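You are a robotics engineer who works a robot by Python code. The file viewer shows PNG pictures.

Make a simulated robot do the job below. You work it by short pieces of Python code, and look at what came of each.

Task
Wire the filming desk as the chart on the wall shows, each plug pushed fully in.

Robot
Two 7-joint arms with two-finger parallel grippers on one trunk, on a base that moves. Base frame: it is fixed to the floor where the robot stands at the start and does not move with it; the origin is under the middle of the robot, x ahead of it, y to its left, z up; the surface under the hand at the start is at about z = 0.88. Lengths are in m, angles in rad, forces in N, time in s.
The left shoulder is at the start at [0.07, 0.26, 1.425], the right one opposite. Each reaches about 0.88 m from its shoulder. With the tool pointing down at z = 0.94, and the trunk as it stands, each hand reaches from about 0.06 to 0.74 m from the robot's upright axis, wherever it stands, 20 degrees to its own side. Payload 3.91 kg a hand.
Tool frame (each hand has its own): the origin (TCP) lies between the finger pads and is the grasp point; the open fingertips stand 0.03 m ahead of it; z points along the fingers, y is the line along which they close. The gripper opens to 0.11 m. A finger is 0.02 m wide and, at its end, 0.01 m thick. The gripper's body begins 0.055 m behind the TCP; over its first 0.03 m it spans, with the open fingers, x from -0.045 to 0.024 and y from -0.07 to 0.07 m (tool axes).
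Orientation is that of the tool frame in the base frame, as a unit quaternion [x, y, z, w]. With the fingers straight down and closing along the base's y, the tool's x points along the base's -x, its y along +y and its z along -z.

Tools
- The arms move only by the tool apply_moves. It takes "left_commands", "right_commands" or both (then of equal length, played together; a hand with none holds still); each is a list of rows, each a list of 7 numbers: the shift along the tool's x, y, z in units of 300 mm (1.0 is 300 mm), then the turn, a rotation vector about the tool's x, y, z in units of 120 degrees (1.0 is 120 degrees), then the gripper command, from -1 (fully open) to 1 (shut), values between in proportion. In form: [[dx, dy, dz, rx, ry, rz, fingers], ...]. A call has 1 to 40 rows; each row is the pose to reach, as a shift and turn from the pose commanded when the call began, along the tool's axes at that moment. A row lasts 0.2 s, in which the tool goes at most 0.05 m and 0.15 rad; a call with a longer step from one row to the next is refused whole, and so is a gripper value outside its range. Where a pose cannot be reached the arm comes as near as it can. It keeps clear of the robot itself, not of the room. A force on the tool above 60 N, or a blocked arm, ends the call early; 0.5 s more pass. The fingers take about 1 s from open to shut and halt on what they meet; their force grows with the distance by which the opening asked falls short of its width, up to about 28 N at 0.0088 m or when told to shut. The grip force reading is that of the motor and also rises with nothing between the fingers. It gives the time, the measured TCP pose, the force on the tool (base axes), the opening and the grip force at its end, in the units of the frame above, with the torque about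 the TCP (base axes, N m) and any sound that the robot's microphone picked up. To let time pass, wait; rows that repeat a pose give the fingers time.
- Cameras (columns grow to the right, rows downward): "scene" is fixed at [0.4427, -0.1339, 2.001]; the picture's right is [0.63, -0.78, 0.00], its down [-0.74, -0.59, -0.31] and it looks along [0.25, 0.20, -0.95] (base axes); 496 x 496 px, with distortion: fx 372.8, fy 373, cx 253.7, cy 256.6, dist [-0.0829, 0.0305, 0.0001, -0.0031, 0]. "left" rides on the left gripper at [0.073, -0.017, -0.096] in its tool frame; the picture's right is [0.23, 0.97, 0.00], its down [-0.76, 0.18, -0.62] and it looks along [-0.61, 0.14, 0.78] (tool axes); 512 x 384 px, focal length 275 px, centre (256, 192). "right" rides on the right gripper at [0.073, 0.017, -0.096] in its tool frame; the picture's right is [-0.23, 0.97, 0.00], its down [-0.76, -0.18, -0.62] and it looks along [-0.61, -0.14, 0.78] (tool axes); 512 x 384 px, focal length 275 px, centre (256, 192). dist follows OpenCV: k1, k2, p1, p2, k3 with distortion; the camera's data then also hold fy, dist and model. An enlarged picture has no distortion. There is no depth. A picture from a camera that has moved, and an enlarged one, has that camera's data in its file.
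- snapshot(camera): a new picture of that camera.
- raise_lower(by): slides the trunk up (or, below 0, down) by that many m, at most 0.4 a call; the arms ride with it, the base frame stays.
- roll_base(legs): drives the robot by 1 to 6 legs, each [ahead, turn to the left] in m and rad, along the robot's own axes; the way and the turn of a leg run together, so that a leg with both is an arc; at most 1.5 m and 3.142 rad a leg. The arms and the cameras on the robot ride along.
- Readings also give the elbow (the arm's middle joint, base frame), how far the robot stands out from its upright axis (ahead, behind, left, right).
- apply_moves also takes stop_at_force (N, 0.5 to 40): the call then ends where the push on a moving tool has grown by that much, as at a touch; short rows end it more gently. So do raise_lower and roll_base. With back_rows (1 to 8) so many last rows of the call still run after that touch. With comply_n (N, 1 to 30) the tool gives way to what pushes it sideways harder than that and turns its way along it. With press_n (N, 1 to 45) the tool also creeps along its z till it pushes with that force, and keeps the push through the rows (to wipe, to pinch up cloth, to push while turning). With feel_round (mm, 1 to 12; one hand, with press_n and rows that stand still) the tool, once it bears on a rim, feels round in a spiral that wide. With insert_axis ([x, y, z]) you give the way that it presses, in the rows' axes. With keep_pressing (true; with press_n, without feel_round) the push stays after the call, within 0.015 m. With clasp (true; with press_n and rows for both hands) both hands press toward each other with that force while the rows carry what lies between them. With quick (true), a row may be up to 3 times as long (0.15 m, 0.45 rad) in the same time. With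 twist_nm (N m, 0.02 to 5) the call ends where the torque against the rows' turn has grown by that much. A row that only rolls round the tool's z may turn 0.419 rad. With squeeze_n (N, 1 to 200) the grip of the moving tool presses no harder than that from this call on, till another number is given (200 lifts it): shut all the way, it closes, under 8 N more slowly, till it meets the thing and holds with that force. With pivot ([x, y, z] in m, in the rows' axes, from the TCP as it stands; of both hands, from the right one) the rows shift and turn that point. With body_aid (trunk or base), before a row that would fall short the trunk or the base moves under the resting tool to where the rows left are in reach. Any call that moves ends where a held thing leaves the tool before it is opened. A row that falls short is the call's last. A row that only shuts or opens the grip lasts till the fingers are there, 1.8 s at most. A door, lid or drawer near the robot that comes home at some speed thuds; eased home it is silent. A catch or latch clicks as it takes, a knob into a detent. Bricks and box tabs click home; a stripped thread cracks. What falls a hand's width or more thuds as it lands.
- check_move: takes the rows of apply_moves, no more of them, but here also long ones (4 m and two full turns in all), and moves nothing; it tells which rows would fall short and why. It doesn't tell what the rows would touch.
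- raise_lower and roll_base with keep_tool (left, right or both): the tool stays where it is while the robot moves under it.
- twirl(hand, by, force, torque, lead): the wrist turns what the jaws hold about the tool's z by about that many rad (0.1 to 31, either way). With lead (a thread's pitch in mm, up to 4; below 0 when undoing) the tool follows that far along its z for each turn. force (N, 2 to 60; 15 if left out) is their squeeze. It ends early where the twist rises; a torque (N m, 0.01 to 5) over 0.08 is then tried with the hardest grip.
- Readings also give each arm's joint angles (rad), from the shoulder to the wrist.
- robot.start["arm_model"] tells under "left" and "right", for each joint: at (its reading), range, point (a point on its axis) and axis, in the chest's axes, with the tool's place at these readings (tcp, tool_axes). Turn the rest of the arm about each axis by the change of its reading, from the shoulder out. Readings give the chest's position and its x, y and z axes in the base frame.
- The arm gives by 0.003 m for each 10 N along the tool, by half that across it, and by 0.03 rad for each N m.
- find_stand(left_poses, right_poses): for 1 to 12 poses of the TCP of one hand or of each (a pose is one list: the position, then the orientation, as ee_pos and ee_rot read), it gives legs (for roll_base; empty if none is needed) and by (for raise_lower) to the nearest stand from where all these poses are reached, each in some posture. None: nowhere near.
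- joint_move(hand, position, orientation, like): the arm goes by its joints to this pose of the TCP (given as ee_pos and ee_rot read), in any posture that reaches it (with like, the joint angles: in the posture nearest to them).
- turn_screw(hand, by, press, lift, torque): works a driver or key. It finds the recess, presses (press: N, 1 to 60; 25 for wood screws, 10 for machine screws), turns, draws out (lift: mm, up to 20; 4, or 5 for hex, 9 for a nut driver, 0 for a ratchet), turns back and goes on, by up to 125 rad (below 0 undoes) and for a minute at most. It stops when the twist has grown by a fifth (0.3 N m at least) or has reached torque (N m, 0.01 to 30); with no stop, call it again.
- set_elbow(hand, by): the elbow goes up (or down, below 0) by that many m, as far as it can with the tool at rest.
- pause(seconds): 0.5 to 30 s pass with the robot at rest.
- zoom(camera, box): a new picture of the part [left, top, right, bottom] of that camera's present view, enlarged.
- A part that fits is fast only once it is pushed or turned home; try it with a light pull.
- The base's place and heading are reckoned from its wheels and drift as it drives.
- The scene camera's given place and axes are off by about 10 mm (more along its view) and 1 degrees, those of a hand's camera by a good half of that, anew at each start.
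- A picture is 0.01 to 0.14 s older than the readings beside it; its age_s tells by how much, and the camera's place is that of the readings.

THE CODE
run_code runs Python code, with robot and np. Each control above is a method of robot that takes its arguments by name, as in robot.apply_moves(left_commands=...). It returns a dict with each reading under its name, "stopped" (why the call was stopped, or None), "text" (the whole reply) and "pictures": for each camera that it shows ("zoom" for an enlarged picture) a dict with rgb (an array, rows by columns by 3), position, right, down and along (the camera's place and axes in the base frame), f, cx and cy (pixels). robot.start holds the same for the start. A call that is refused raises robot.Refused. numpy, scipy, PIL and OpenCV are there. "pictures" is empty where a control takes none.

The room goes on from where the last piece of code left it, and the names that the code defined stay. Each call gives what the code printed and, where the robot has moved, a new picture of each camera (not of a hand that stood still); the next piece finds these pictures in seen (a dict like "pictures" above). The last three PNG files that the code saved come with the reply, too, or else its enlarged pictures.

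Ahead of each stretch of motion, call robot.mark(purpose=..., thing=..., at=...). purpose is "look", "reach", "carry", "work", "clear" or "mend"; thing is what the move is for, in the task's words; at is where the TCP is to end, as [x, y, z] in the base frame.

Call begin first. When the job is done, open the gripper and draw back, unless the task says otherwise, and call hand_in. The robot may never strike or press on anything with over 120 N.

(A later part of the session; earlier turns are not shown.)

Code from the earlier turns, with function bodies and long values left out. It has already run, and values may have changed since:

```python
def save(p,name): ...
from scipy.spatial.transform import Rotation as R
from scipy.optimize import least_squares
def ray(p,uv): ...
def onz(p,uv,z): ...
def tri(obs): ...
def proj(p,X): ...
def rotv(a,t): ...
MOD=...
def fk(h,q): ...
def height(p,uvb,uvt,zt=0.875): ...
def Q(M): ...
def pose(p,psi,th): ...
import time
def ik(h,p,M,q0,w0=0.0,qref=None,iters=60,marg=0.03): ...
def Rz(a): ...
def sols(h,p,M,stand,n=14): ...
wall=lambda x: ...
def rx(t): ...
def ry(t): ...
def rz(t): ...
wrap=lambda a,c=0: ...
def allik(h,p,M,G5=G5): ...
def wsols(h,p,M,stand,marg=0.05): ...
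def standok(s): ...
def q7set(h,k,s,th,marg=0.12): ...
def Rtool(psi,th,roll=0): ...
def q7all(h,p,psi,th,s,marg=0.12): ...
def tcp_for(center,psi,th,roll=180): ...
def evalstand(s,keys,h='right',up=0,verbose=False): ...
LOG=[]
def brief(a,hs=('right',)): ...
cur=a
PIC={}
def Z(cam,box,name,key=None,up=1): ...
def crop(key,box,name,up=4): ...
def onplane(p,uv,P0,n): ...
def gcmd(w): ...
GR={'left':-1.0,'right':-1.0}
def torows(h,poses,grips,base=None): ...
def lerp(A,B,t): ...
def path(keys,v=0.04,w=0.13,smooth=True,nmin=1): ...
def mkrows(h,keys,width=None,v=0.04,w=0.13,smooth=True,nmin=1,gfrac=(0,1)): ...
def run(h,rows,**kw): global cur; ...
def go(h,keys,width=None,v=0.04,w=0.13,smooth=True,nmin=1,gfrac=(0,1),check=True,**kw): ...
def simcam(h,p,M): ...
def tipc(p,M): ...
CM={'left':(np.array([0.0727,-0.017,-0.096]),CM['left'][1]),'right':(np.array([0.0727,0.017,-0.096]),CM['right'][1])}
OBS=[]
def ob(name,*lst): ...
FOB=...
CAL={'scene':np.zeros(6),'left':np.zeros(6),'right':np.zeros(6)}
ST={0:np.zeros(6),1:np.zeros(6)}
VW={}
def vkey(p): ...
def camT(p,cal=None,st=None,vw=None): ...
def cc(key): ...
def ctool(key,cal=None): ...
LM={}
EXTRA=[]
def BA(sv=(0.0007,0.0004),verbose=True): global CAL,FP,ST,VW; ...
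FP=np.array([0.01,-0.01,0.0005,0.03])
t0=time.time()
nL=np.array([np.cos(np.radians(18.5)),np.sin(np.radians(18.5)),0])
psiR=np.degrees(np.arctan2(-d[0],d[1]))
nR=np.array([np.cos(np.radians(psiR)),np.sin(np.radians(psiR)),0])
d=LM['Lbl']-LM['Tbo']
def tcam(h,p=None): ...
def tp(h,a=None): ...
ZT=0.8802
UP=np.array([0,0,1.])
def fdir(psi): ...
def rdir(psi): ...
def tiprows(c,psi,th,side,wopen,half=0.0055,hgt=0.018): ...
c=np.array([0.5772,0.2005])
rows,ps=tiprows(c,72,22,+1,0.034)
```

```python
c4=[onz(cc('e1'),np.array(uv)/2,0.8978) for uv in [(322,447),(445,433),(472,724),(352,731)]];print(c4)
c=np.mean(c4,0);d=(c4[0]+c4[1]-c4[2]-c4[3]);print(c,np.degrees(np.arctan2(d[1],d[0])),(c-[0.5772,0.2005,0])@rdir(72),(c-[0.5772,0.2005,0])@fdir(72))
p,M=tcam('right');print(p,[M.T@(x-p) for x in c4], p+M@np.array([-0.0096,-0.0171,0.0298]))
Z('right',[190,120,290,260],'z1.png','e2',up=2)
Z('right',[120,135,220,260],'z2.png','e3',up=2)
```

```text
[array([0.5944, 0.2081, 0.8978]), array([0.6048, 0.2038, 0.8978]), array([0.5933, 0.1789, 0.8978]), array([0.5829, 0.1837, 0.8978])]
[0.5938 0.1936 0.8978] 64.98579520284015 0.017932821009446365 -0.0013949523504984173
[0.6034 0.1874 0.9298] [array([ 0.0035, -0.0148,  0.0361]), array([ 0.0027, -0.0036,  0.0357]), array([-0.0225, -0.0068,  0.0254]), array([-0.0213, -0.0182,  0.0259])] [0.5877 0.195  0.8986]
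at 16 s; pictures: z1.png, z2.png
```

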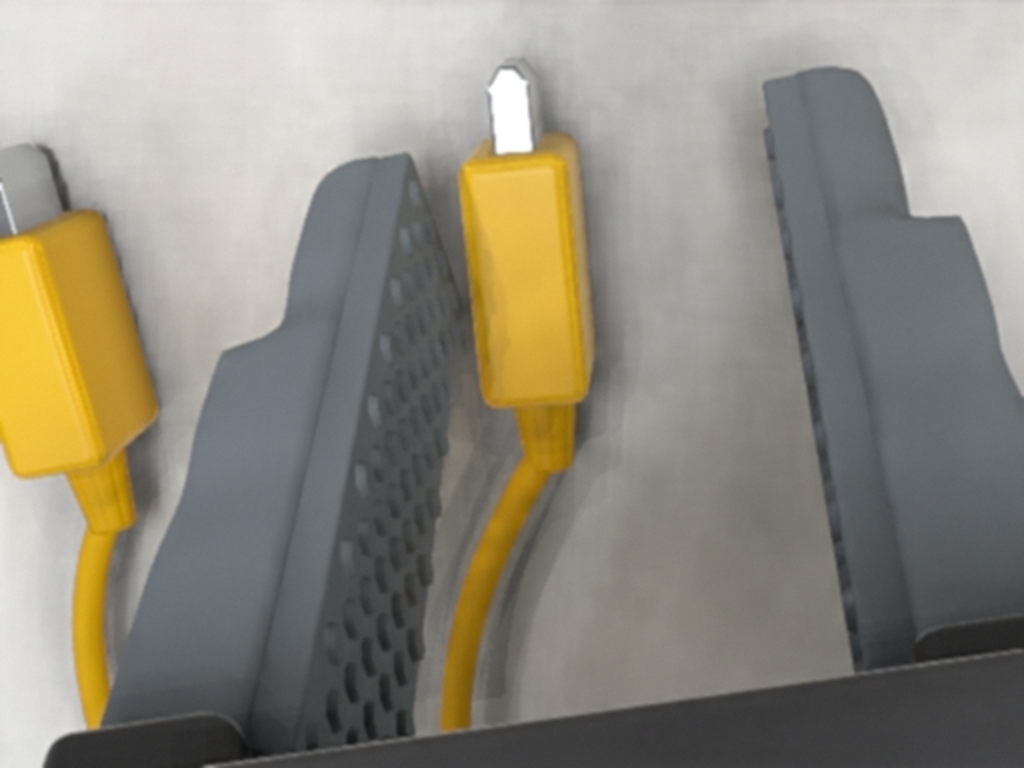

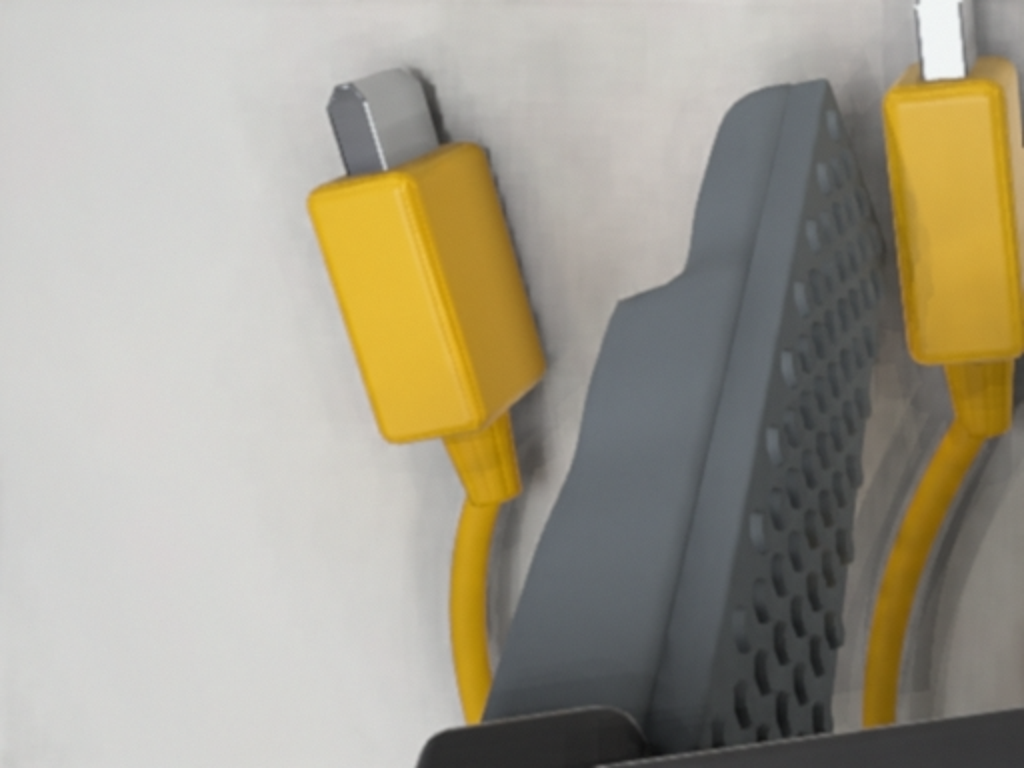

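```python
def cornerpose(X,M,wopen,side):
    "TCP such that the inner rear tip corner of the finger on 'side' is at X"
    return (np.array(X)-M@np.array([-0.0096,side*wopen/2,0.0298]),M)
c=np.array([0.5938,0.1936,ZT]);psi=65;M=Rtool(psi,22,180);s=rdir(psi);O=c+s*0.0055
print(M[:,1]@s)
K=lambda x,h,w=0.034:cornerpose(O+s*x+UP*h,M,w,+1)
p0,M0=tp('right')
ps=path([(p0,M0),(p0+UP*0.005-s*0.003,M0),K(-0.003,0.0235),K(-0.003,0.0205)],v=0.015,smooth=False)+[K(-0.003,0.019),K(-0.003,0.0178),K(-0.003,0.017),K(-0.003,0.017),K(-0.003,0.017)]
robot.mark(purpose="mend",thing="yellow plug (roll it flat with a fingertip)",at=K(0.02,0.008)[0].tolist())
a=run('right',torows('right',ps,[gcmd(0.034)]*len(ps)))
print(ps[-1][0],tcam('right')[0])
Z('right',[220,100,340,190],'z1.png','e4',up=2)
```

```text
0.9999999999999999
t=17.6 stop=None 
 right p=[0.5786 0.1986 0.9322] F=[ 0.4 -0.4  4.7] T=[-0.02 -0.11  0.02] w=0.0343 gf=0.2 q=[ 1.17  0.64 -2.07  2.03 -0.54 -0.64 -1.62] E=[ 0.583 -0.109  1.285]
right joints allow a turn about the tool's z of: [4.712, -1.396]
[0.5797 0.1977 0.9284] [0.5794 0.1987 0.931 ]
at 18 s; pictures: scene, right, z1.png
```

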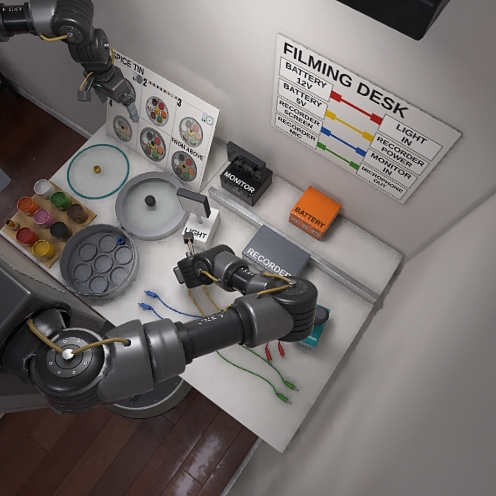

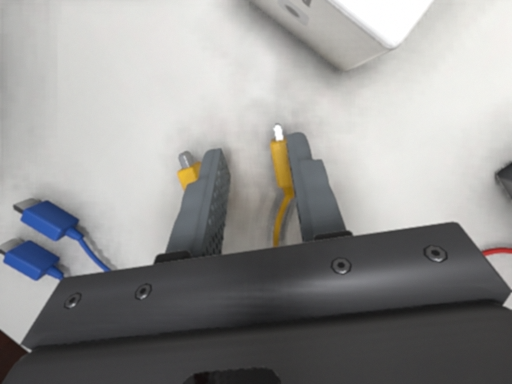

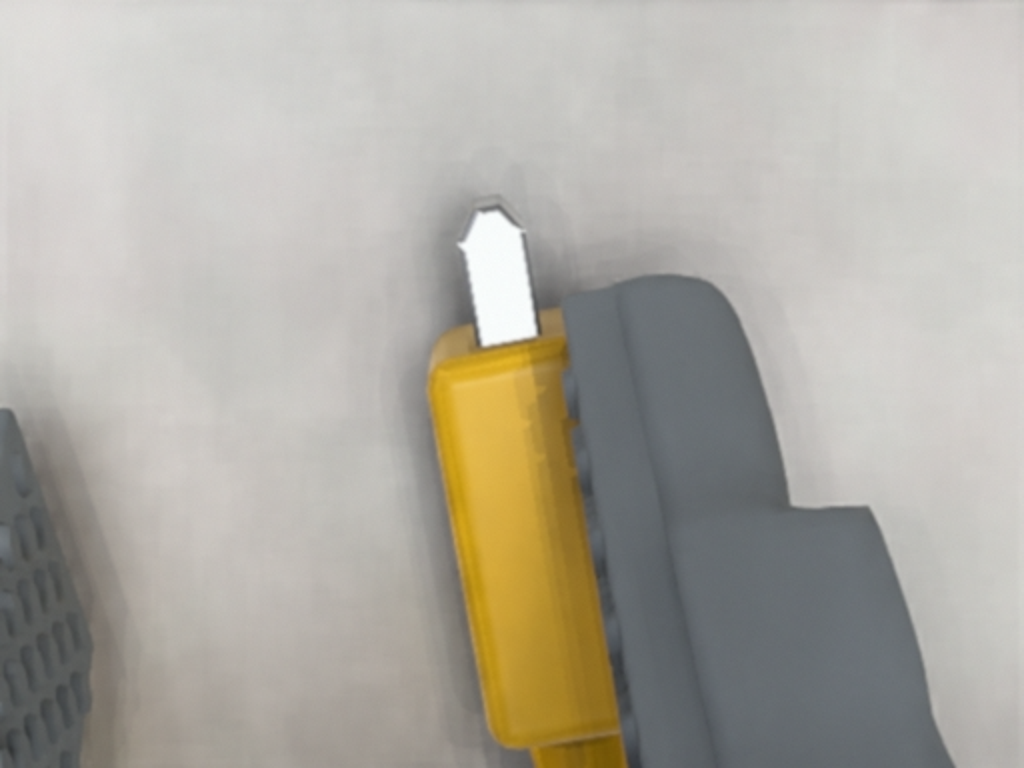

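```python
def rel(h,ds,g=None):
    "rows from world-frame shifts, relative to the commanded pose"
    M=tp(h)[1];g=GR[h] if g is None else g
    return [list(map(float,np.r_[M.T@np.array(d)/0.3,0,0,0,g])) for d in ds]
arc=[(1.5,0.2),(4,0.2),(6.5,-0.3),(9,-1.2),(11.5,-2.5),(14,-4.3),(16.5,-6.5),(19,-8.5)]
a=run('right',rel('right',[s*x/1000+UP*z/1000 for x,z in arc]))
Z('right',[190,90,340,203],'z1.png','e5',up=2)
```

```text
t=19.7 stop=None 
 right p=[0.5965 0.1899 0.9183] F=[-1.  -0.1 -0.6] T=[-0.03  0.05  0.01] w=0.0342 gf=0.1 q=[ 1.17  0.65 -2.07  1.96 -0.52 -0.57 -1.67] E=[ 0.582 -0.109  1.286]
right joints allow a turn about the tool's z of: [4.887, -1.396]
at 20 s; pictures: scene, right, z1.png
```

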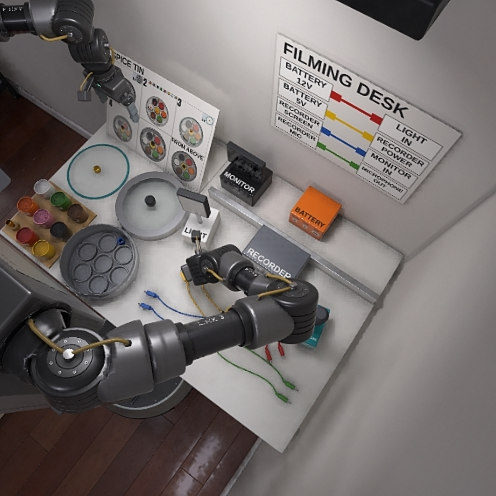

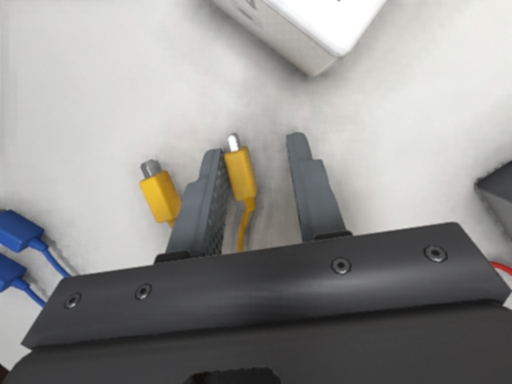

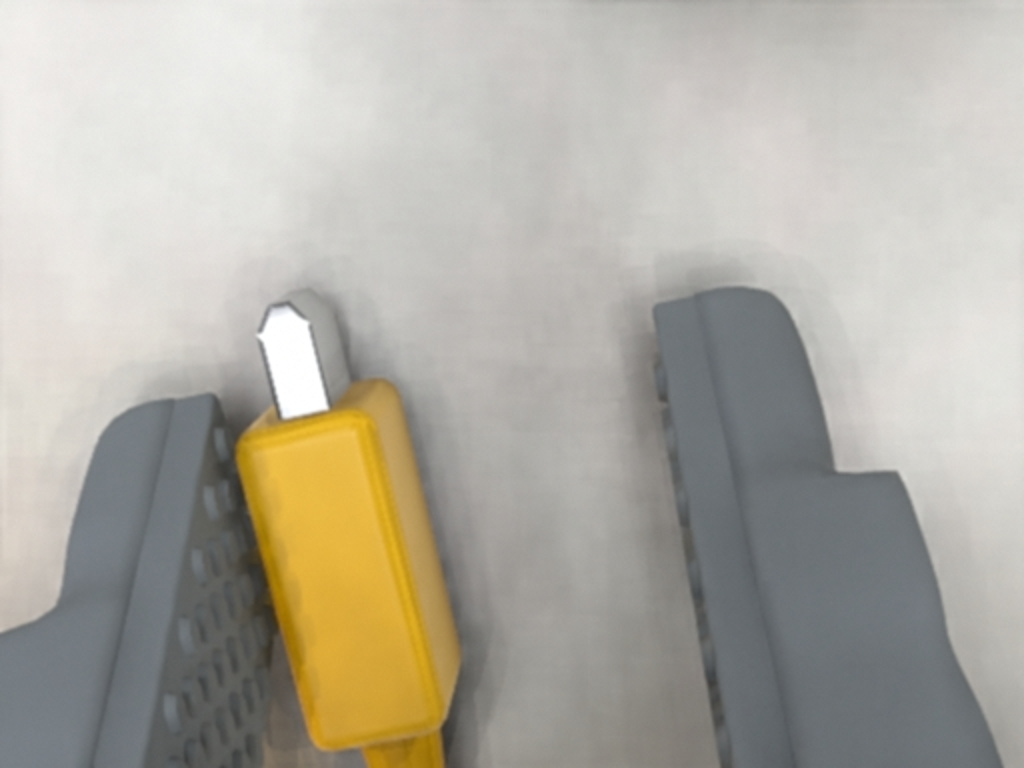

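```python
def plugfrom(key,corners,z,s=2):
    "corners: front-left, front-right, rear-right, rear-left of the top face"
    c4=[onz(cc(key),np.array(uv)/s,z) for uv in corners];c=np.mean(c4,0);d=(c4[0]+c4[1]-c4[2]-c4[3])/2
    print('centre',c,'len',np.linalg.norm(d),'wid',np.linalg.norm(c4[0]-c4[1]),'psi',np.degrees(np.arctan2(d[1],d[0])))
    return c,np.degrees(np.arctan2(d[1],d[0]))
c,psi=plugfrom('e5',[(233,437),(372,405),(447,727),(318,755)],0.8978)
print(tcam('right')[0])
for nm,key,cs,P0 in [('POWER','b1',[(624,277),(703,236),(705,272),(627,316)],LM['POWER']),('SCREEN','b1',[(204,507),(278,466),(277,498),(205,540)],LM['SCREEN']),('5V','b2',[(107,474),(175,447),(177,484),(110,508)],LM['5V'])]:
    X=[onplane(cc(key),np.array(uv)/2,P0,nR) for uv in cs];print(nm,np.linalg.norm(X[0]-X[1]),np.linalg.norm(X[1]-X[2]))
```

```text
centre [0.5887 0.1966 0.8978] len 0.027387525775548982 wid 0.01150272286155093 psi 66.14586210507798
[0.5971 0.1896 0.919 ]
POWER 0.013969923398009388 0.0062096218286193635
SCREEN 0.016456530195939106 0.005914815126864779
5V 0.014134252090647793 0.006558730325010543
at 20 s; pictures: none, as the robot has not moved
```

```python
def grasppose(c,psi,th,clear=0.0035,back=0.0):
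    M=Rtool(psi,th,180);t=np.radians(th)
    return (tipc(np.r_[c[:2],ZT+clear+0.0096*np.sin(t)]-back*fdir(psi),M),M)
G=grasppose(c,66,22);print(G[0])
robot.mark(purpose="reach",thing="yellow plug",at=G[0].tolist())
rows,ps=mkrows('right',[G],width=0.022,v=0.008)
rows+=[rows[-1][:6]+[1.0]]*2
a=run('right',rows)
Z('right',[200,90,340,195],'z1.png','e6',up=2);print(tcam('right')[0])
```

```text
[0.5841 0.1863 0.9151]
t=21.3 stop=None 
 right p=[0.5838 0.187  0.9162] F=[ 0.1 -0.6  0.3] T=[-0.02 -0.02  0.04] w=0.0111 gf=27.5 q=[ 1.14  0.67 -2.08  1.98 -0.48 -0.6  -1.72] E=[ 0.576 -0.117  1.279]
right joints allow a turn about the tool's z of: [4.887, -1.396]
[0.5831 0.1851 0.9162]
at 21 s; pictures: scene, right, z1.png
```

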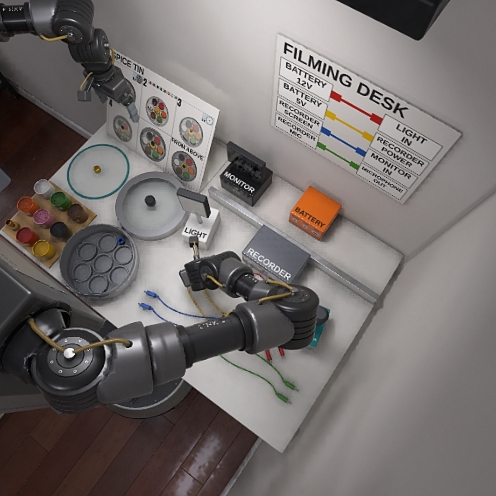

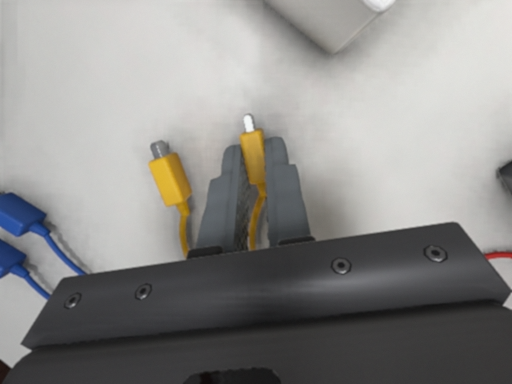

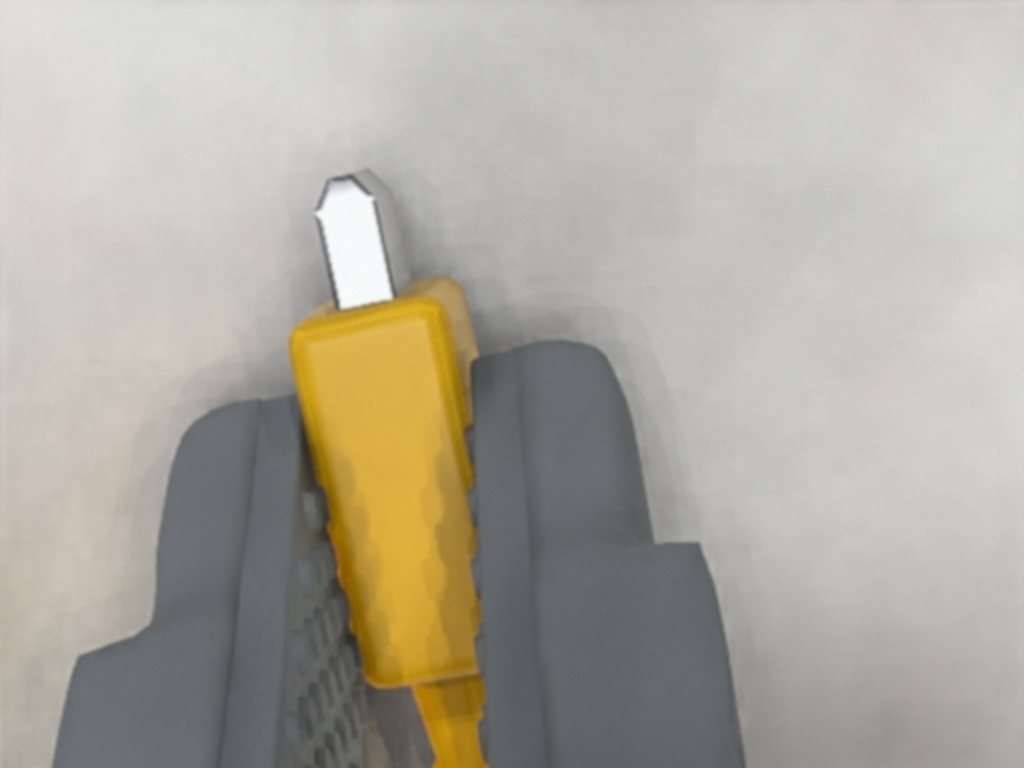

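```python
pg,Mg=tcam('right',PIC['e6'])
ap=onz(cc('e6'),(343/2,178/2),0.8935);fr=onz(cc('e6'),(365/2,306/2),0.8947);print(ap,np.linalg.norm((ap-fr)[:2]))
tipT=Mg.T@(np.r_[ap[:2],0.8887]-pg);print('tip in tool',tipT, 'tilt',np.degrees(np.arccos(-Mg[2,2])))
def sockpose(name,psi,th,tipT,stand):
    M=Rtool(psi,th,180);return (LM[name]-stand*fdir(psi)-M@tipT,M)
T=sockpose('POWER',3.6,22,tipT,0.02);print(T[0])
robot.mark(purpose="carry",thing="yellow plug to RECORDER POWER",at=T[0].tolist())
p0,M0=tp('right')
a=go('right',[(p0+UP*0.035+[0.005,-0.01,0],Rtool(55,22,180)),(T[0]-0.015*fdir(3.6)+[0,0.01,0.01],Rtool(10,22,180)),T],v=0.03)
Z('right',[170,20,340,148],'z1.png','g1',up=2)
```

```text
[0.5971 0.2164 0.8935] 0.008967873089526303
tip in tool [ 0.0214 -0.0001  0.0384] tilt 22.101523743212653
[0.6383 0.0865 0.9486]
t=23.7 stop=None 
 right p=[0.6395 0.0874 0.9492] F=[-0.3  0.6 -0.7] T=[0.01 0.01 0.02] w=0.0111 gf=28.4 q=[ 1.2   0.76 -2.01  2.03 -0.8  -0.87 -0.54] E=[ 0.563 -0.149  1.307]
right joints allow a turn about the tool's z of: [3.665, -2.618]
 rows 10 err mm [ 0.3419  0.1589 -0.0972] rot [ 0.0052  0.0011 -0.0012] chest z 1.426
at 24 s; pictures: scene, right, z1.png
```

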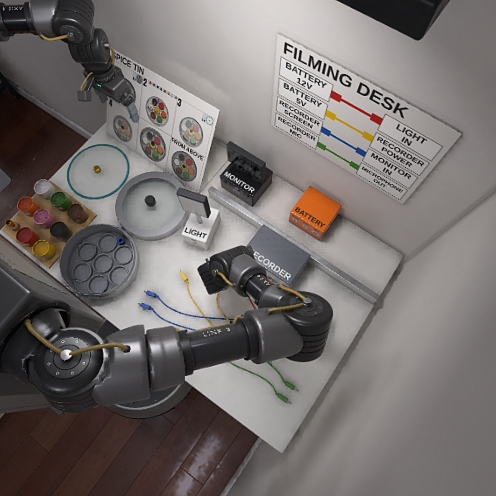

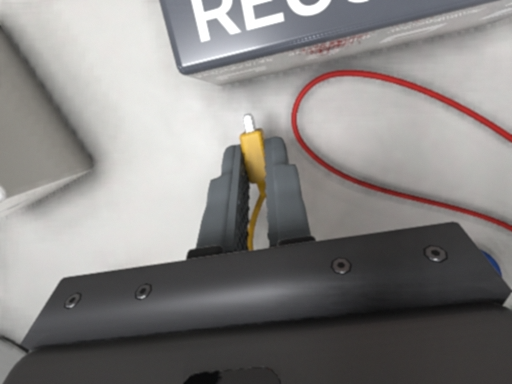

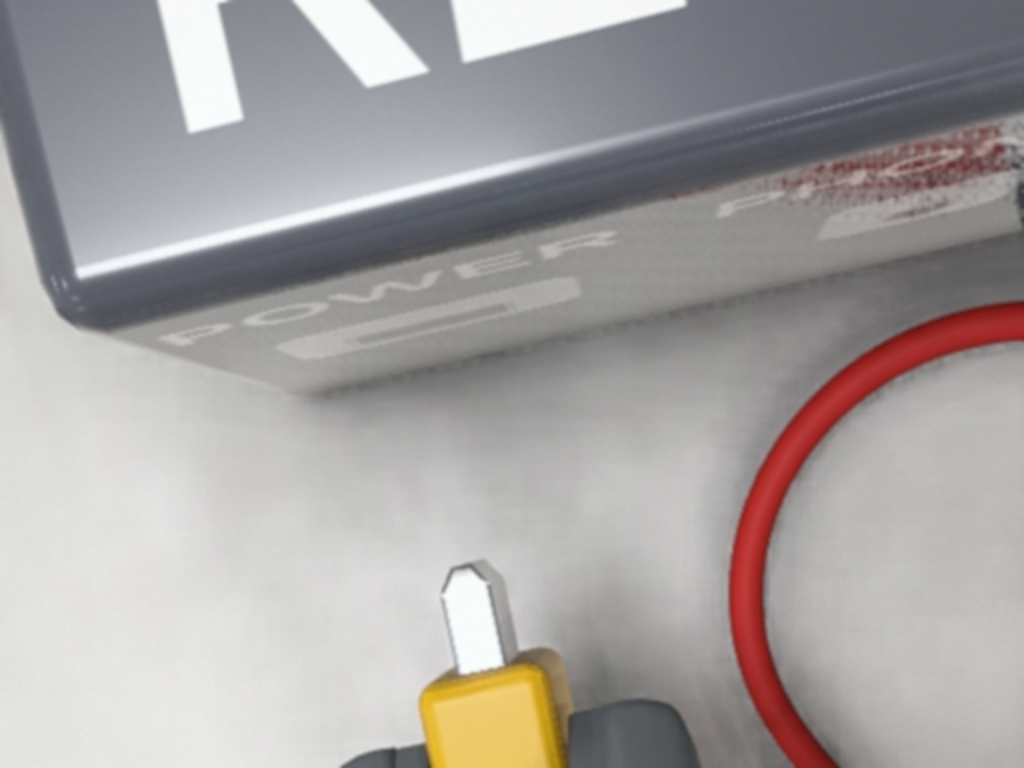

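```python
ob('POWER',('g1',432,321,2));ob('Rbl',('g1',189,134,2))
X=onz(cc('g1'),(432/2,321/2),0.9208);print(X,onz(cc('g1'),(189/2,134/2),LM['Rbl'][2]),LM['Rbl'])
p,M=tcam('right',PIC['g1']);tip=p+M@tipT;print('tip',tip,'reading-based',tp('right',cur)[0]+M@tipT)
f=fdir(3.6);s=rdir(3.6);d=X-tip;print('ahead',d@f,'right',d@s,'up',d[2])
lat=(d@s)*s+UP*(0.9208-tip[2]+0.0)*0.5
ds=[lat+f*x for x in [0.005,0.01,0.014,0.0165]]+[lat+f*x for x in np.arange(0.018,0.0325,0.0012)]
robot.mark(purpose="work",thing="yellow plug into RECORDER POWER",at=(p+f*0.03).tolist())
a=run('right',rel('right',ds),stop_at_force=6)
p2,M2=tcam('right');print('travel',(p2-p)@f,(p2-p)@s,(p2-p)[2])
Z('right',[190,50,320,148],'z1.png','g2',up=2)
```

```text
[0.6926 0.0887 0.9208] [0.7021 0.0985 0.9552] [0.7023 0.0998 0.9552]
tip [0.6723 0.0886 0.9205] reading-based [0.6737 0.0898 0.9216]
ahead 0.02028533338150809 right 0.0011957760747805283 up 0.00031600817749855015
t=26.7 stop=stopped in row 12 (right hand): the force on the tool changed by as much as was asked; the commanded pose now lies on the row's line, as far along as the tool got 
 right p=[0.6595 0.0866 0.949 ] F=[-1.3  0.4 -0.7] T=[0.   0.04 0.03] w=0.0111 gf=27.7 q=[ 1.22  0.75 -1.99  1.97 -0.8  -0.81 -0.57] E=[ 0.569 -0.143  1.31 ]
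right joints allow a turn about the tool's z of: [3.84, -2.618] |stopped in row 12 (right hand): the force on the tool changed by as much as was asked; the commanded pose now lies on the row's line, as far along as the tool got
travel 0.021147273544255756 0.00021566686887135425 0.0001962657444668503
at 27 s; pictures: scene, right, z1.png
```

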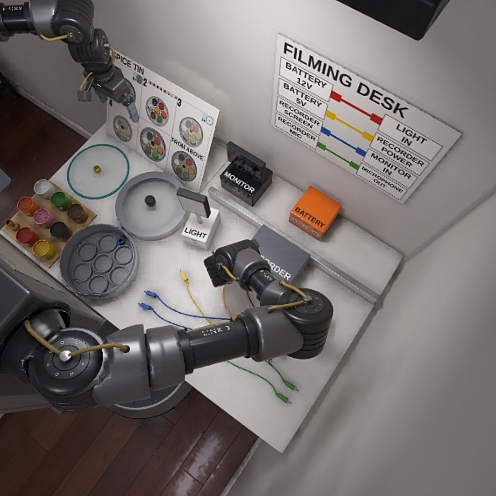

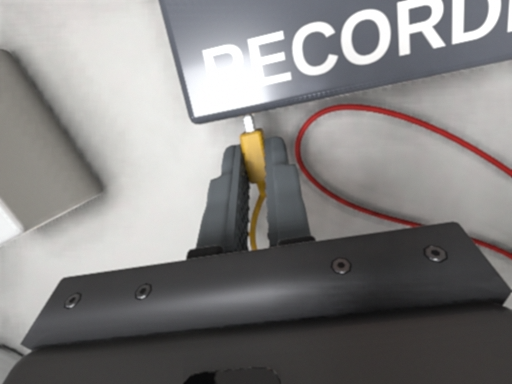

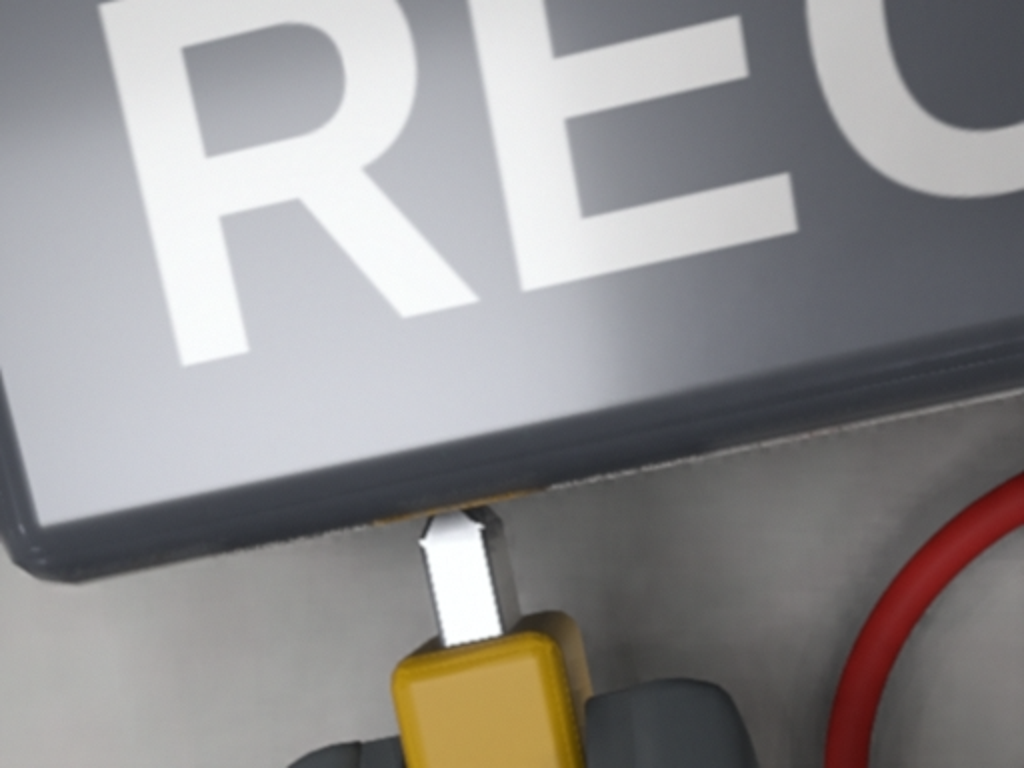

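```python
Rb=onz(cc('g2'),(181/2,367/2),LM['Rbl'][2]);print(Rb,LM['Rbl'])
off=np.array([0.6926,0.0887,0.9208])-np.array([0.7021,0.0985,0.9552])
p,M=tcam('right',PIC['g2']);tip=p+M@tipT;d=Rb+off-tip;print('ahead',d@f,'right',d@s,'up',d[2],tip)
Z('scene',[225,215,325,315],'z1.png','s1',up=2)
```

```text
[0.7028 0.0991 0.9552] [0.7023 0.0998 0.9552]
ahead 3.7516200841671566e-05 right 0.0005657235787931126 up 0.0003029934234387577 [0.6932 0.0898 0.9205]
at 27 s; pictures: z1.png
```

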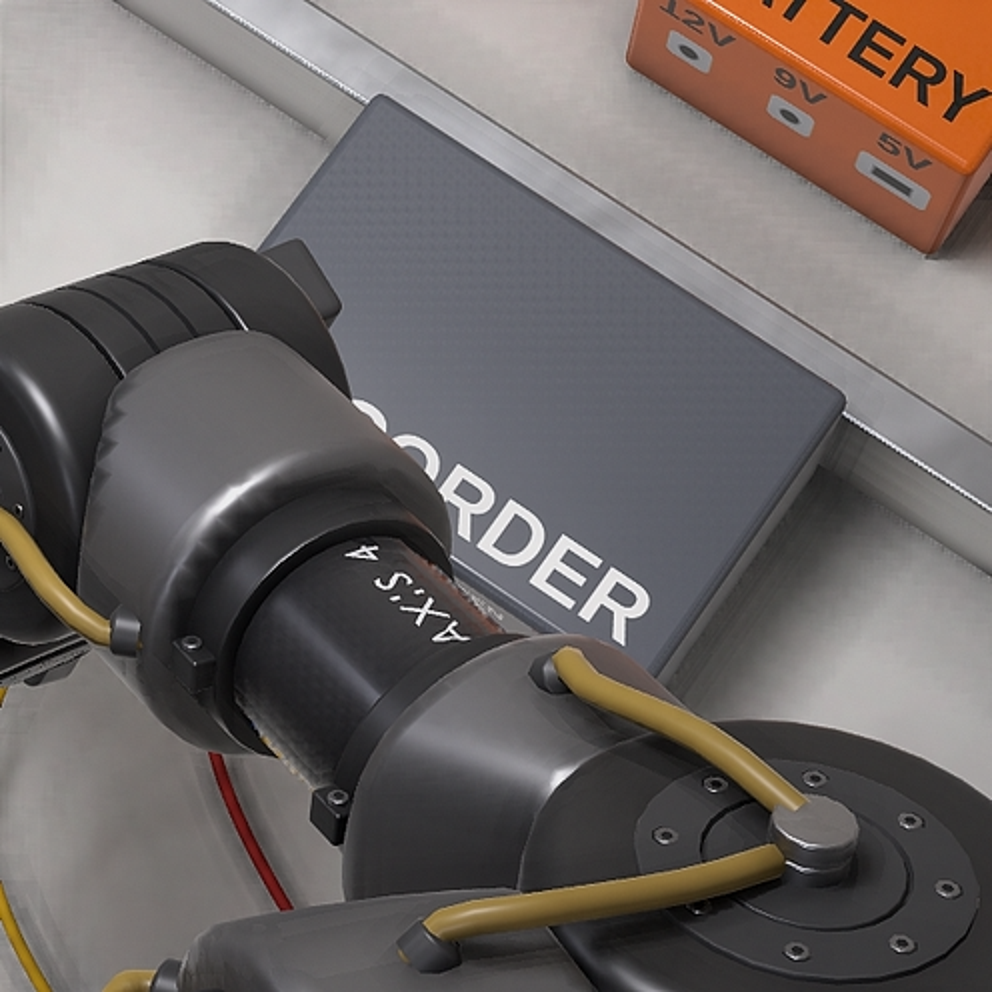

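```python
ax=(M.T@f).tolist();print(ax)
p_c=p.copy()
a=run('right',[[0,0,0,0,0,0,1.0]]*4,press_n=14,feel_round=3,insert_axis=ax)
p2,M2=tcam('right');print('travel',(p2-p)@f,(p2-p)@s,(p2-p)[2])
Z('right',[190,50,320,148],'z1.png','g3',up=2)
```

```text
[0.9296425990679141, 0.0027977932632430266, 0.36845191050001236]
t=43.8 stop=None 
 right p=[0.6598 0.0858 0.9485] F=[-7.3 -3.7 -0.8] T=[-0.1   0.22 -0.14] w=0.0111 gf=28.1 q=[ 1.19  0.79 -1.93  1.95 -0.77 -0.74 -0.64] E=[ 0.557 -0.156  1.308]
right joints allow a turn about the tool's z of: [3.84, -2.443] |the right tool went since the first touch: [0.0018, -0.0018, -0.0003]
travel 0.001565736504928382 0.003341534105729846 0.0014598074009635198
at 44 s; pictures: scene, right, z1.png
```

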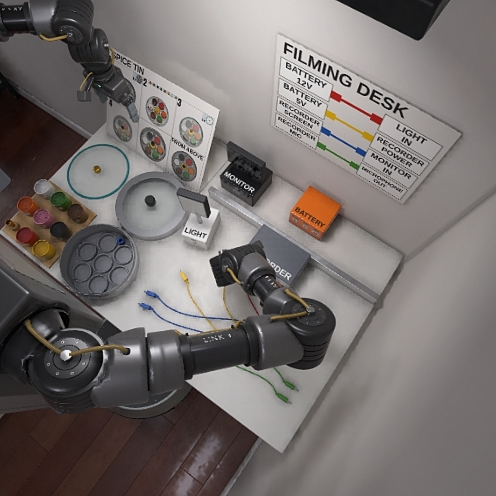

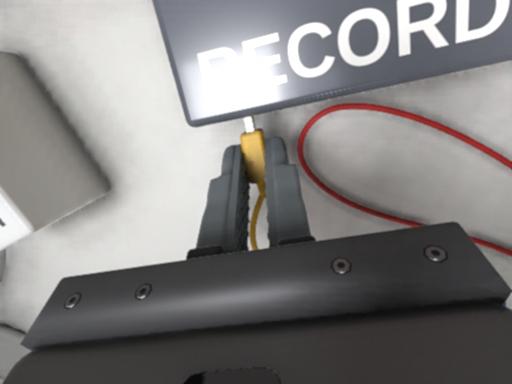

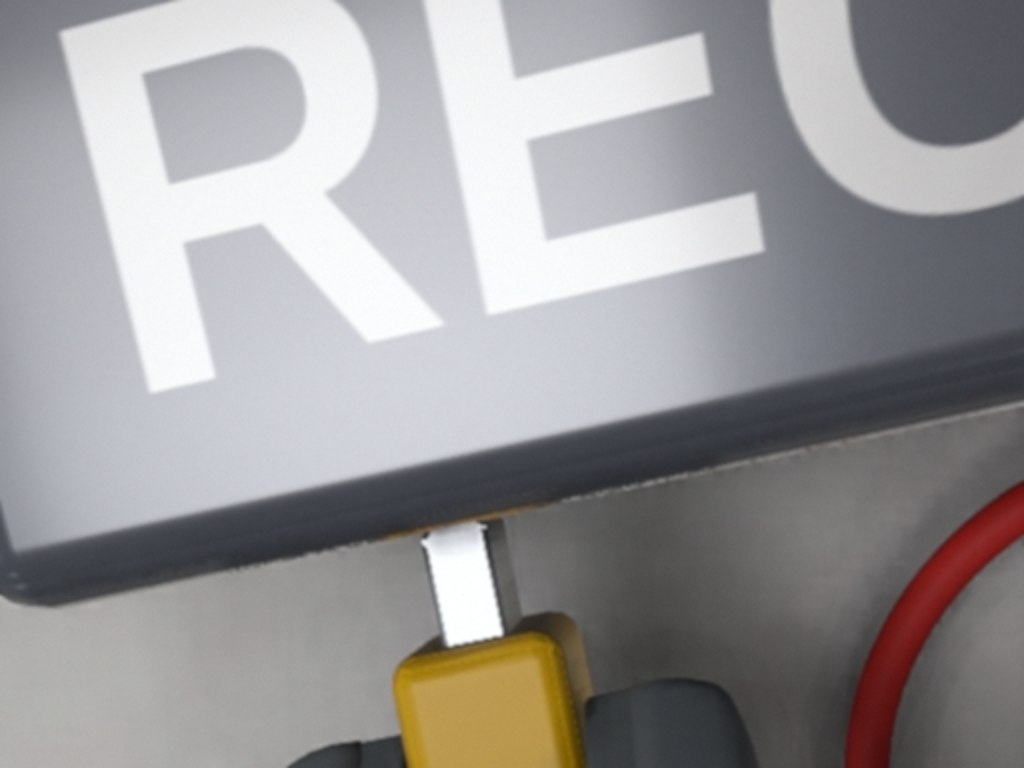

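```python
STD=(0.1956,0.3311,0.0615,0.0)
def station(P0,psi,el,th=22,roll=0,up=True):
    "P0: place of the plug's tip end; returns right pose, left pose"
    MR=Rtool(psi,th+el,180);ax=fdir(psi)*np.cos(np.radians(el))+UP*np.sin(np.radians(el))
    y=rdir(psi);x=np.cross(y,-ax)
    if (x[2]>0)!=up:x=-x;y=-y
    ML=np.c_[x,y,-ax]@Rz(np.radians(roll))
    return (np.array(P0)-MR@tipT,MR),(np.array(P0)-0.0075*ax+0.0305*ax,ML)
def best(h,pM,zmin=1.05):
    C=np.array([STD[0],STD[1],1.425+STD[3]]);B=Rz(STD[2])
    q,E,W=allik(h,B.T@(pM[0]-C),B.T@pM[1]);E=E@B.T+C;W=W@B.T+C
    if not len(q):return None
    r=MOD[h]['rng'];mg=np.minimum(q-r[:,0],r[:,1]-q).min(1);mg=np.where((E[:,2]>zmin)&(q[:,2]<0.5),mg,-1);i=np.argmax(mg)
    return mg[i].round(2),q[i].round(2),E[i].round(2),W[i].round(2)
for P0 in [(0.54,0.19,1.0),(0.5,0.2,1.02)]:
  for psi in (60,80,100):
    for el in (10,25,40):
        Rp,Lp=station(P0,psi,el);print(P0,psi,el,'\n   R',best('right',Rp),'\n   L',best('left',Lp))
```

```text
(0.54, 0.19, 1.0) 60 10 
   R (np.float64(0.09), array([ 1.36,  0.86, -2.43,  2.42, -0.02, -0.81, -1.87]), array([ 0.55, -0.18,  1.35]), array([0.5 , 0.01, 1.22])) 
   L (np.float64(0.49), array([ 0.96,  0.08, -1.82,  1.22, -0.34,  0.76, -2.49]), array([0.56, 0.62, 1.2 ]), array([0.64, 0.43, 1.09]))
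(0.54, 0.19, 1.0) 60 25 
   R (np.float64(0.18), array([ 0.47,  1.14, -1.5 ,  2.33, -0.02, -0.54, -2.38]), array([ 0.39, -0.25,  1.26]), array([ 0.44, -0.04,  1.16])) 
   L (np.float64(0.49), array([ 1.02,  0.09, -1.73,  1.38, -0.58,  0.44, -2.5 ]), array([0.57, 0.62, 1.22]), array([0.65, 0.41, 1.14]))
(0.54, 0.19, 1.0) 60 40 
   R (np.float64(0.33), array([ 0.8 ,  1.06, -2.21,  2.18,  0.62, -0.18, -2.55]), array([ 0.44, -0.23,  1.27]), array([ 0.4 , -0.06,  1.11])) 
   L (np.float64(0.45), array([ 1.04,  0.05, -1.6 ,  1.47, -0.86,  0.14, -2.46]), array([0.58, 0.6 , 1.23]), array([0.64, 0.38, 1.19]))
(0.54, 0.19, 1.0) 80 10 
   R (np.float64(0.2), array([ 1.44,  0.9 , -2.35,  2.32, -0.26, -0.46, -2.02]), array([ 0.55, -0.19,  1.37]), array([ 0.54, -0.  ,  1.23])) 
   L (np.float64(0.63), array([ 0.87,  0.23, -1.85,  1.51, -0.02,  0.34, -2.37]), array([0.53, 0.67, 1.18]), array([0.57, 0.47, 1.07]))
(0.54, 0.19, 1.0) 80 25 
   R (np.float64(0.32), array([-0.03,  0.8 , -0.3 ,  2.19, -1.14, -0.24, -2.44]), array([ 0.32, -0.19,  1.15]), array([ 0.51, -0.05,  1.18])) 
   L (np.float64(0.63), array([ 0.88,  0.23, -1.67,  1.65, -0.38,  0.03, -2.36]), array([0.53, 0.67, 1.18]), array([0.58, 0.45, 1.12]))
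(0.54, 0.19, 1.0) 80 40 
   R (np.float64(0.46), array([ 0.92,  1.11, -2.05,  2.05,  0.14,  0.13, -2.48]), array([ 0.45, -0.24,  1.3 ]), array([ 0.49, -0.08,  1.13])) 
   L (np.float64(0.56), array([ 0.92,  0.15, -1.56,  1.7 , -0.7 , -0.23, -2.23]), array([0.55, 0.64, 1.2 ]), array([0.59, 0.41, 1.18]))
(0.54, 0.19, 1.0) 100 10 
   R (np.float64(0.33), array([ 0.76,  0.94, -1.19,  2.18, -1.1 , -0.21, -2.28]), array([ 0.48, -0.2 ,  1.25]), array([0.58, 0.01, 1.24])) 
   L (np.float64(0.61), array([ 0.78,  0.26, -1.96,  1.69,  0.34, -0.05, -2.39]), array([0.5 , 0.68, 1.15]), array([0.49, 0.47, 1.05]))
(0.54, 0.19, 1.0) 100 25 
   R (np.float64(0.47), array([ 0.76,  1.04, -1.36,  2.04, -0.74,  0.08, -2.53]), array([ 0.45, -0.23,  1.27]), array([ 0.58, -0.04,  1.2 ])) 
   L (np.float64(0.67), array([ 0.81,  0.27, -1.79,  1.82, -0.02, -0.36, -2.32]), array([0.51, 0.68, 1.16]), array([0.51, 0.46, 1.1 ]))
(0.54, 0.19, 1.0) 100 40 
   R (np.float64(0.46), array([ 1.11,  1.01, -2.08,  1.88, -0.14,  0.44, -2.54]), array([ 0.49, -0.22,  1.31]), array([ 0.57, -0.07,  1.15])) 
   L (np.float64(0.59), array([ 0.79,  0.19, -1.55,  1.86, -0.54, -0.62, -2.11]), array([0.52, 0.65, 1.16]), array([0.54, 0.42, 1.16]))
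(0.5, 0.2, 1.02) 60 10 
   R None 
   L (np.float64(0.57), array([ 0.98,  0.17, -1.87,  1.46, -0.26,  0.62, -2.43]), array([0.56, 0.65, 1.21]), array([0.61, 0.45, 1.1 ]))
(0.5, 0.2, 1.02) 60 25 
   R (np.float64(0.05), array([ 0.21,  1.13, -1.29,  2.46, -0.02, -0.65, -2.49]), array([ 0.35, -0.25,  1.24]), array([ 0.4 , -0.03,  1.17])) 
   L (np.float64(0.57), array([ 1.02,  0.16, -1.74,  1.6 , -0.54,  0.31, -2.42]), array([0.57, 0.65, 1.22]), array([0.61, 0.43, 1.16]))
(0.5, 0.2, 1.02) 60 40 
   R (np.float64(0.21), array([-0.53,  0.28,  0.3 ,  2.31, -1.22, -0.24, -2.71]), array([ 0.13, -0.05,  1.1 ]), array([ 0.36, -0.05,  1.13])) 
   L (np.float64(0.5), array([ 1.02,  0.1 , -1.59,  1.68, -0.86,  0.02, -2.35]), array([0.57, 0.62, 1.23]), array([0.61, 0.39, 1.21]))
(0.5, 0.2, 1.02) 80 10 
   R (np.float64(0.05), array([ 1.49,  0.85, -2.5 ,  2.46, -0.14, -0.62, -2.02]), array([ 0.56, -0.18,  1.38]), array([0.51, 0.01, 1.25])) 
   L (np.float64(0.63), array([ 0.9 ,  0.28, -1.93,  1.7 ,  0.06,  0.21, -2.36]), array([0.53, 0.69, 1.19]), array([0.54, 0.48, 1.08]))
(0.5, 0.2, 1.02) 80 25 
   R (np.float64(0.16), array([ 1.14,  1.11, -2.2 ,  2.35, -0.02, -0.32, -2.39]), array([ 0.47, -0.24,  1.33]), array([ 0.47, -0.05,  1.2 ])) 
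   L (np.float64(0.68), array([ 0.92,  0.28, -1.76,  1.83, -0.3 , -0.09, -2.31]), array([0.54, 0.69, 1.19]), array([0.55, 0.46, 1.14]))
(0.5, 0.2, 1.02) 80 40 
   R (np.float64(0.33), array([-0.3 ,  0.79, -0.18,  2.18, -0.94, -0.  , -2.67]), array([ 0.25, -0.19,  1.16]), array([ 0.45, -0.08,  1.14])) 
   L (np.float64(0.59), array([ 0.9 ,  0.19, -1.55,  1.88, -0.74, -0.35, -2.15]), array([0.54, 0.65, 1.19]), array([0.56, 0.42, 1.19]))
(0.5, 0.2, 1.02) 100 10 
   R (np.float64(0.17), array([ 1.53,  0.84, -2.37,  2.35, -0.38, -0.3 , -2.16]), array([ 0.56, -0.17,  1.39]), array([0.55, 0.02, 1.26])) 
   L (np.float64(0.53), array([ 0.79,  0.3 , -2.03,  1.85,  0.42, -0.16, -2.46]), array([0.5 , 0.69, 1.16]), array([0.46, 0.48, 1.06]))
(0.5, 0.2, 1.02) 100 25 
   R (np.float64(0.32), array([ 0.27,  0.93, -0.66,  2.2 , -1.14, -0.05, -2.49]), array([ 0.39, -0.21,  1.2 ]), array([ 0.54, -0.04,  1.21])) 
   L (np.float64(0.54), array([ 0.61,  0.33, -1.57,  1.98, -0.18, -0.49, -2.45]), array([0.46, 0.7 , 1.12]), array([0.48, 0.47, 1.11]))
(0.5, 0.2, 1.02) 100 40 
   R (np.float64(0.44), array([ 1.1 ,  1.06, -2.1 ,  2.04, -0.14,  0.32, -2.56]), array([ 0.48, -0.23,  1.32]), array([ 0.53, -0.07,  1.16])) 
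   L (np.float64(0.51), array([ 0.43,  0.15, -1.11,  2.  , -0.94, -0.83, -2.22]), array([0.42, 0.63, 1.09]), array([0.51, 0.43, 1.16]))
at 44 s; pictures: none, as the robot has not moved
```

```python
Z('left',[80,95,180,170],'z1.png','lf_l0',up=2);Z('left',[320,145,420,220],'z2.png','lf_r0',up=2)
ct=ctool('a0')
print('bar',[onplane(ct,np.array(uv)/2,(0.024,0,0),np.array([1.,0,0])) for uv in [(118,556),(917,447),(45,685),(1020,600)]])
SC=lambda k:cc(k)
print('light head',[(z,onz(cc('z11'),(263,166),z),onz(cc('z11'),(99,111),z)) for z in (1.04,1.06)])
print('head tri',tri([(cc('z11'),(289,259)),(cc('a0'),(560/2,450/2))]), tri([(cc('z11'),(263,166)),(cc('z22'),(70,384))]))
print('mic',[onz(cc('z10'),uv,0.955) for uv in [(134,334),(272,395),(219,119),(354,177),(258,245)]],[(z,onz(cc('z10'),(305,197),z)) for z in (1.02,1.05,1.08)])
print('mon',[onz(cc('z3'),uv,0.955) for uv in [(84,256),(316,398),(457,225)]],[(z,onz(cc('z3'),(384,190),z)) for z in (1.02,1.04,1.06)],[(z,onz(cc('z3'),(378,293),z)) for z in (0.96,0.97,0.98)])
print('rec',[onz(cc('z1'),uv,0.955) for uv in [(42,192),(336,392),(468,205),(173,15)]])
print('bat',[onz(cc('z2'),uv,0.955) for uv in [(73,264),(301,407),(435,215),(208,78)]])
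print('light',[onz(cc('z11'),uv,0.955) for uv in [(273,402),(354,213),(242,283)]])
print('rail',onz(cc('z3'),(15,408),ZT),[(z,onz(cc('z3'),(3,358),z),onz(cc('z3'),(27,328),z)) for z in (0.91,0.92,0.93)])
print('tin',[onz(cc('z21'),uv,0.925) for uv in [(293,450),(210,385),(133,455)]],'lid',onz(cc('a0'),(920/2,228/2),0.91))
```

```text
bar [array([ 0.024 , -0.0541, -0.0561]), array([ 0.024 ,  0.0538, -0.0571]), array([ 0.024 , -0.0527, -0.0741]), array([ 0.024 ,  0.0524, -0.0761])]
light head [(1.04, array([0.7201, 0.2677, 1.04  ]), array([0.6932, 0.3466, 1.04  ])), (1.06, array([0.7143, 0.2595, 1.06  ]), array([0.6879, 0.3367, 1.06  ]))]
head tri (array([0.6948, 0.2314, 1.0291]), array([0.0001, 0.0001])) (array([0.6976, 0.2346, 1.112 ]), array([0.0035, 0.0035]))
mic [array([ 0.5935, -0.1484,  0.955 ]), array([ 0.6111, -0.2143,  0.955 ]), array([ 0.6993, -0.1197,  0.955 ]), array([ 0.7169, -0.1859,  0.955 ]), array([ 0.6626, -0.1692,  0.955 ])] [(1.02, array([ 0.6789, -0.1698,  1.02  ])), (1.05, array([ 0.6717, -0.1682,  1.05  ])), (1.08, array([ 0.6644, -0.1666,  1.08  ]))]
mon [array([0.8446, 0.3242, 0.955 ]), array([0.8549, 0.2004, 0.955 ]), array([0.9611, 0.2048, 0.955 ])] [(1.02, array([0.9224, 0.2184, 1.02  ])), (1.04, array([0.9125, 0.2114, 1.04  ])), (1.06, array([0.9026, 0.2045, 1.06  ]))] [(0.96, array([0.91  , 0.2095, 0.96  ])), (0.97, array([0.9054, 0.2063, 0.97  ])), (0.98, array([0.9009, 0.2031, 0.98  ]))]
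rec [array([0.6922, 0.111 , 0.955 ]), array([ 0.7019, -0.0549,  0.955 ]), array([ 0.8128, -0.0492,  0.955 ]), array([0.8014, 0.1185, 0.955 ])]
bat [array([0.885, 0.079, 0.955]), array([ 0.8929, -0.0364,  0.955 ]), array([ 1.0028, -0.03  ,  0.955 ]), array([0.9945, 0.0863, 0.955 ])]
light [array([0.6512, 0.2147, 0.955 ]), array([0.754 , 0.2493, 0.955 ]), array([0.6895, 0.2683, 0.955 ])]
rail [0.7923 0.3297 0.8802] [(0.91, array([0.7987, 0.3384, 0.91  ]), array([0.8172, 0.3398, 0.91  ])), (0.92, array([0.7954, 0.3341, 0.92  ]), array([0.8137, 0.3355, 0.92  ])), (0.93, array([0.7921, 0.3299, 0.93  ]), array([0.8103, 0.3313, 0.93  ]))]
tin [array([0.4944, 0.3499, 0.925 ]), array([0.4903, 0.5225, 0.925 ]), array([0.3393, 0.5302, 0.925 ])] lid [0.6615 0.4626 0.91  ]
at 44 s; pictures: z1.png, z2.png
```

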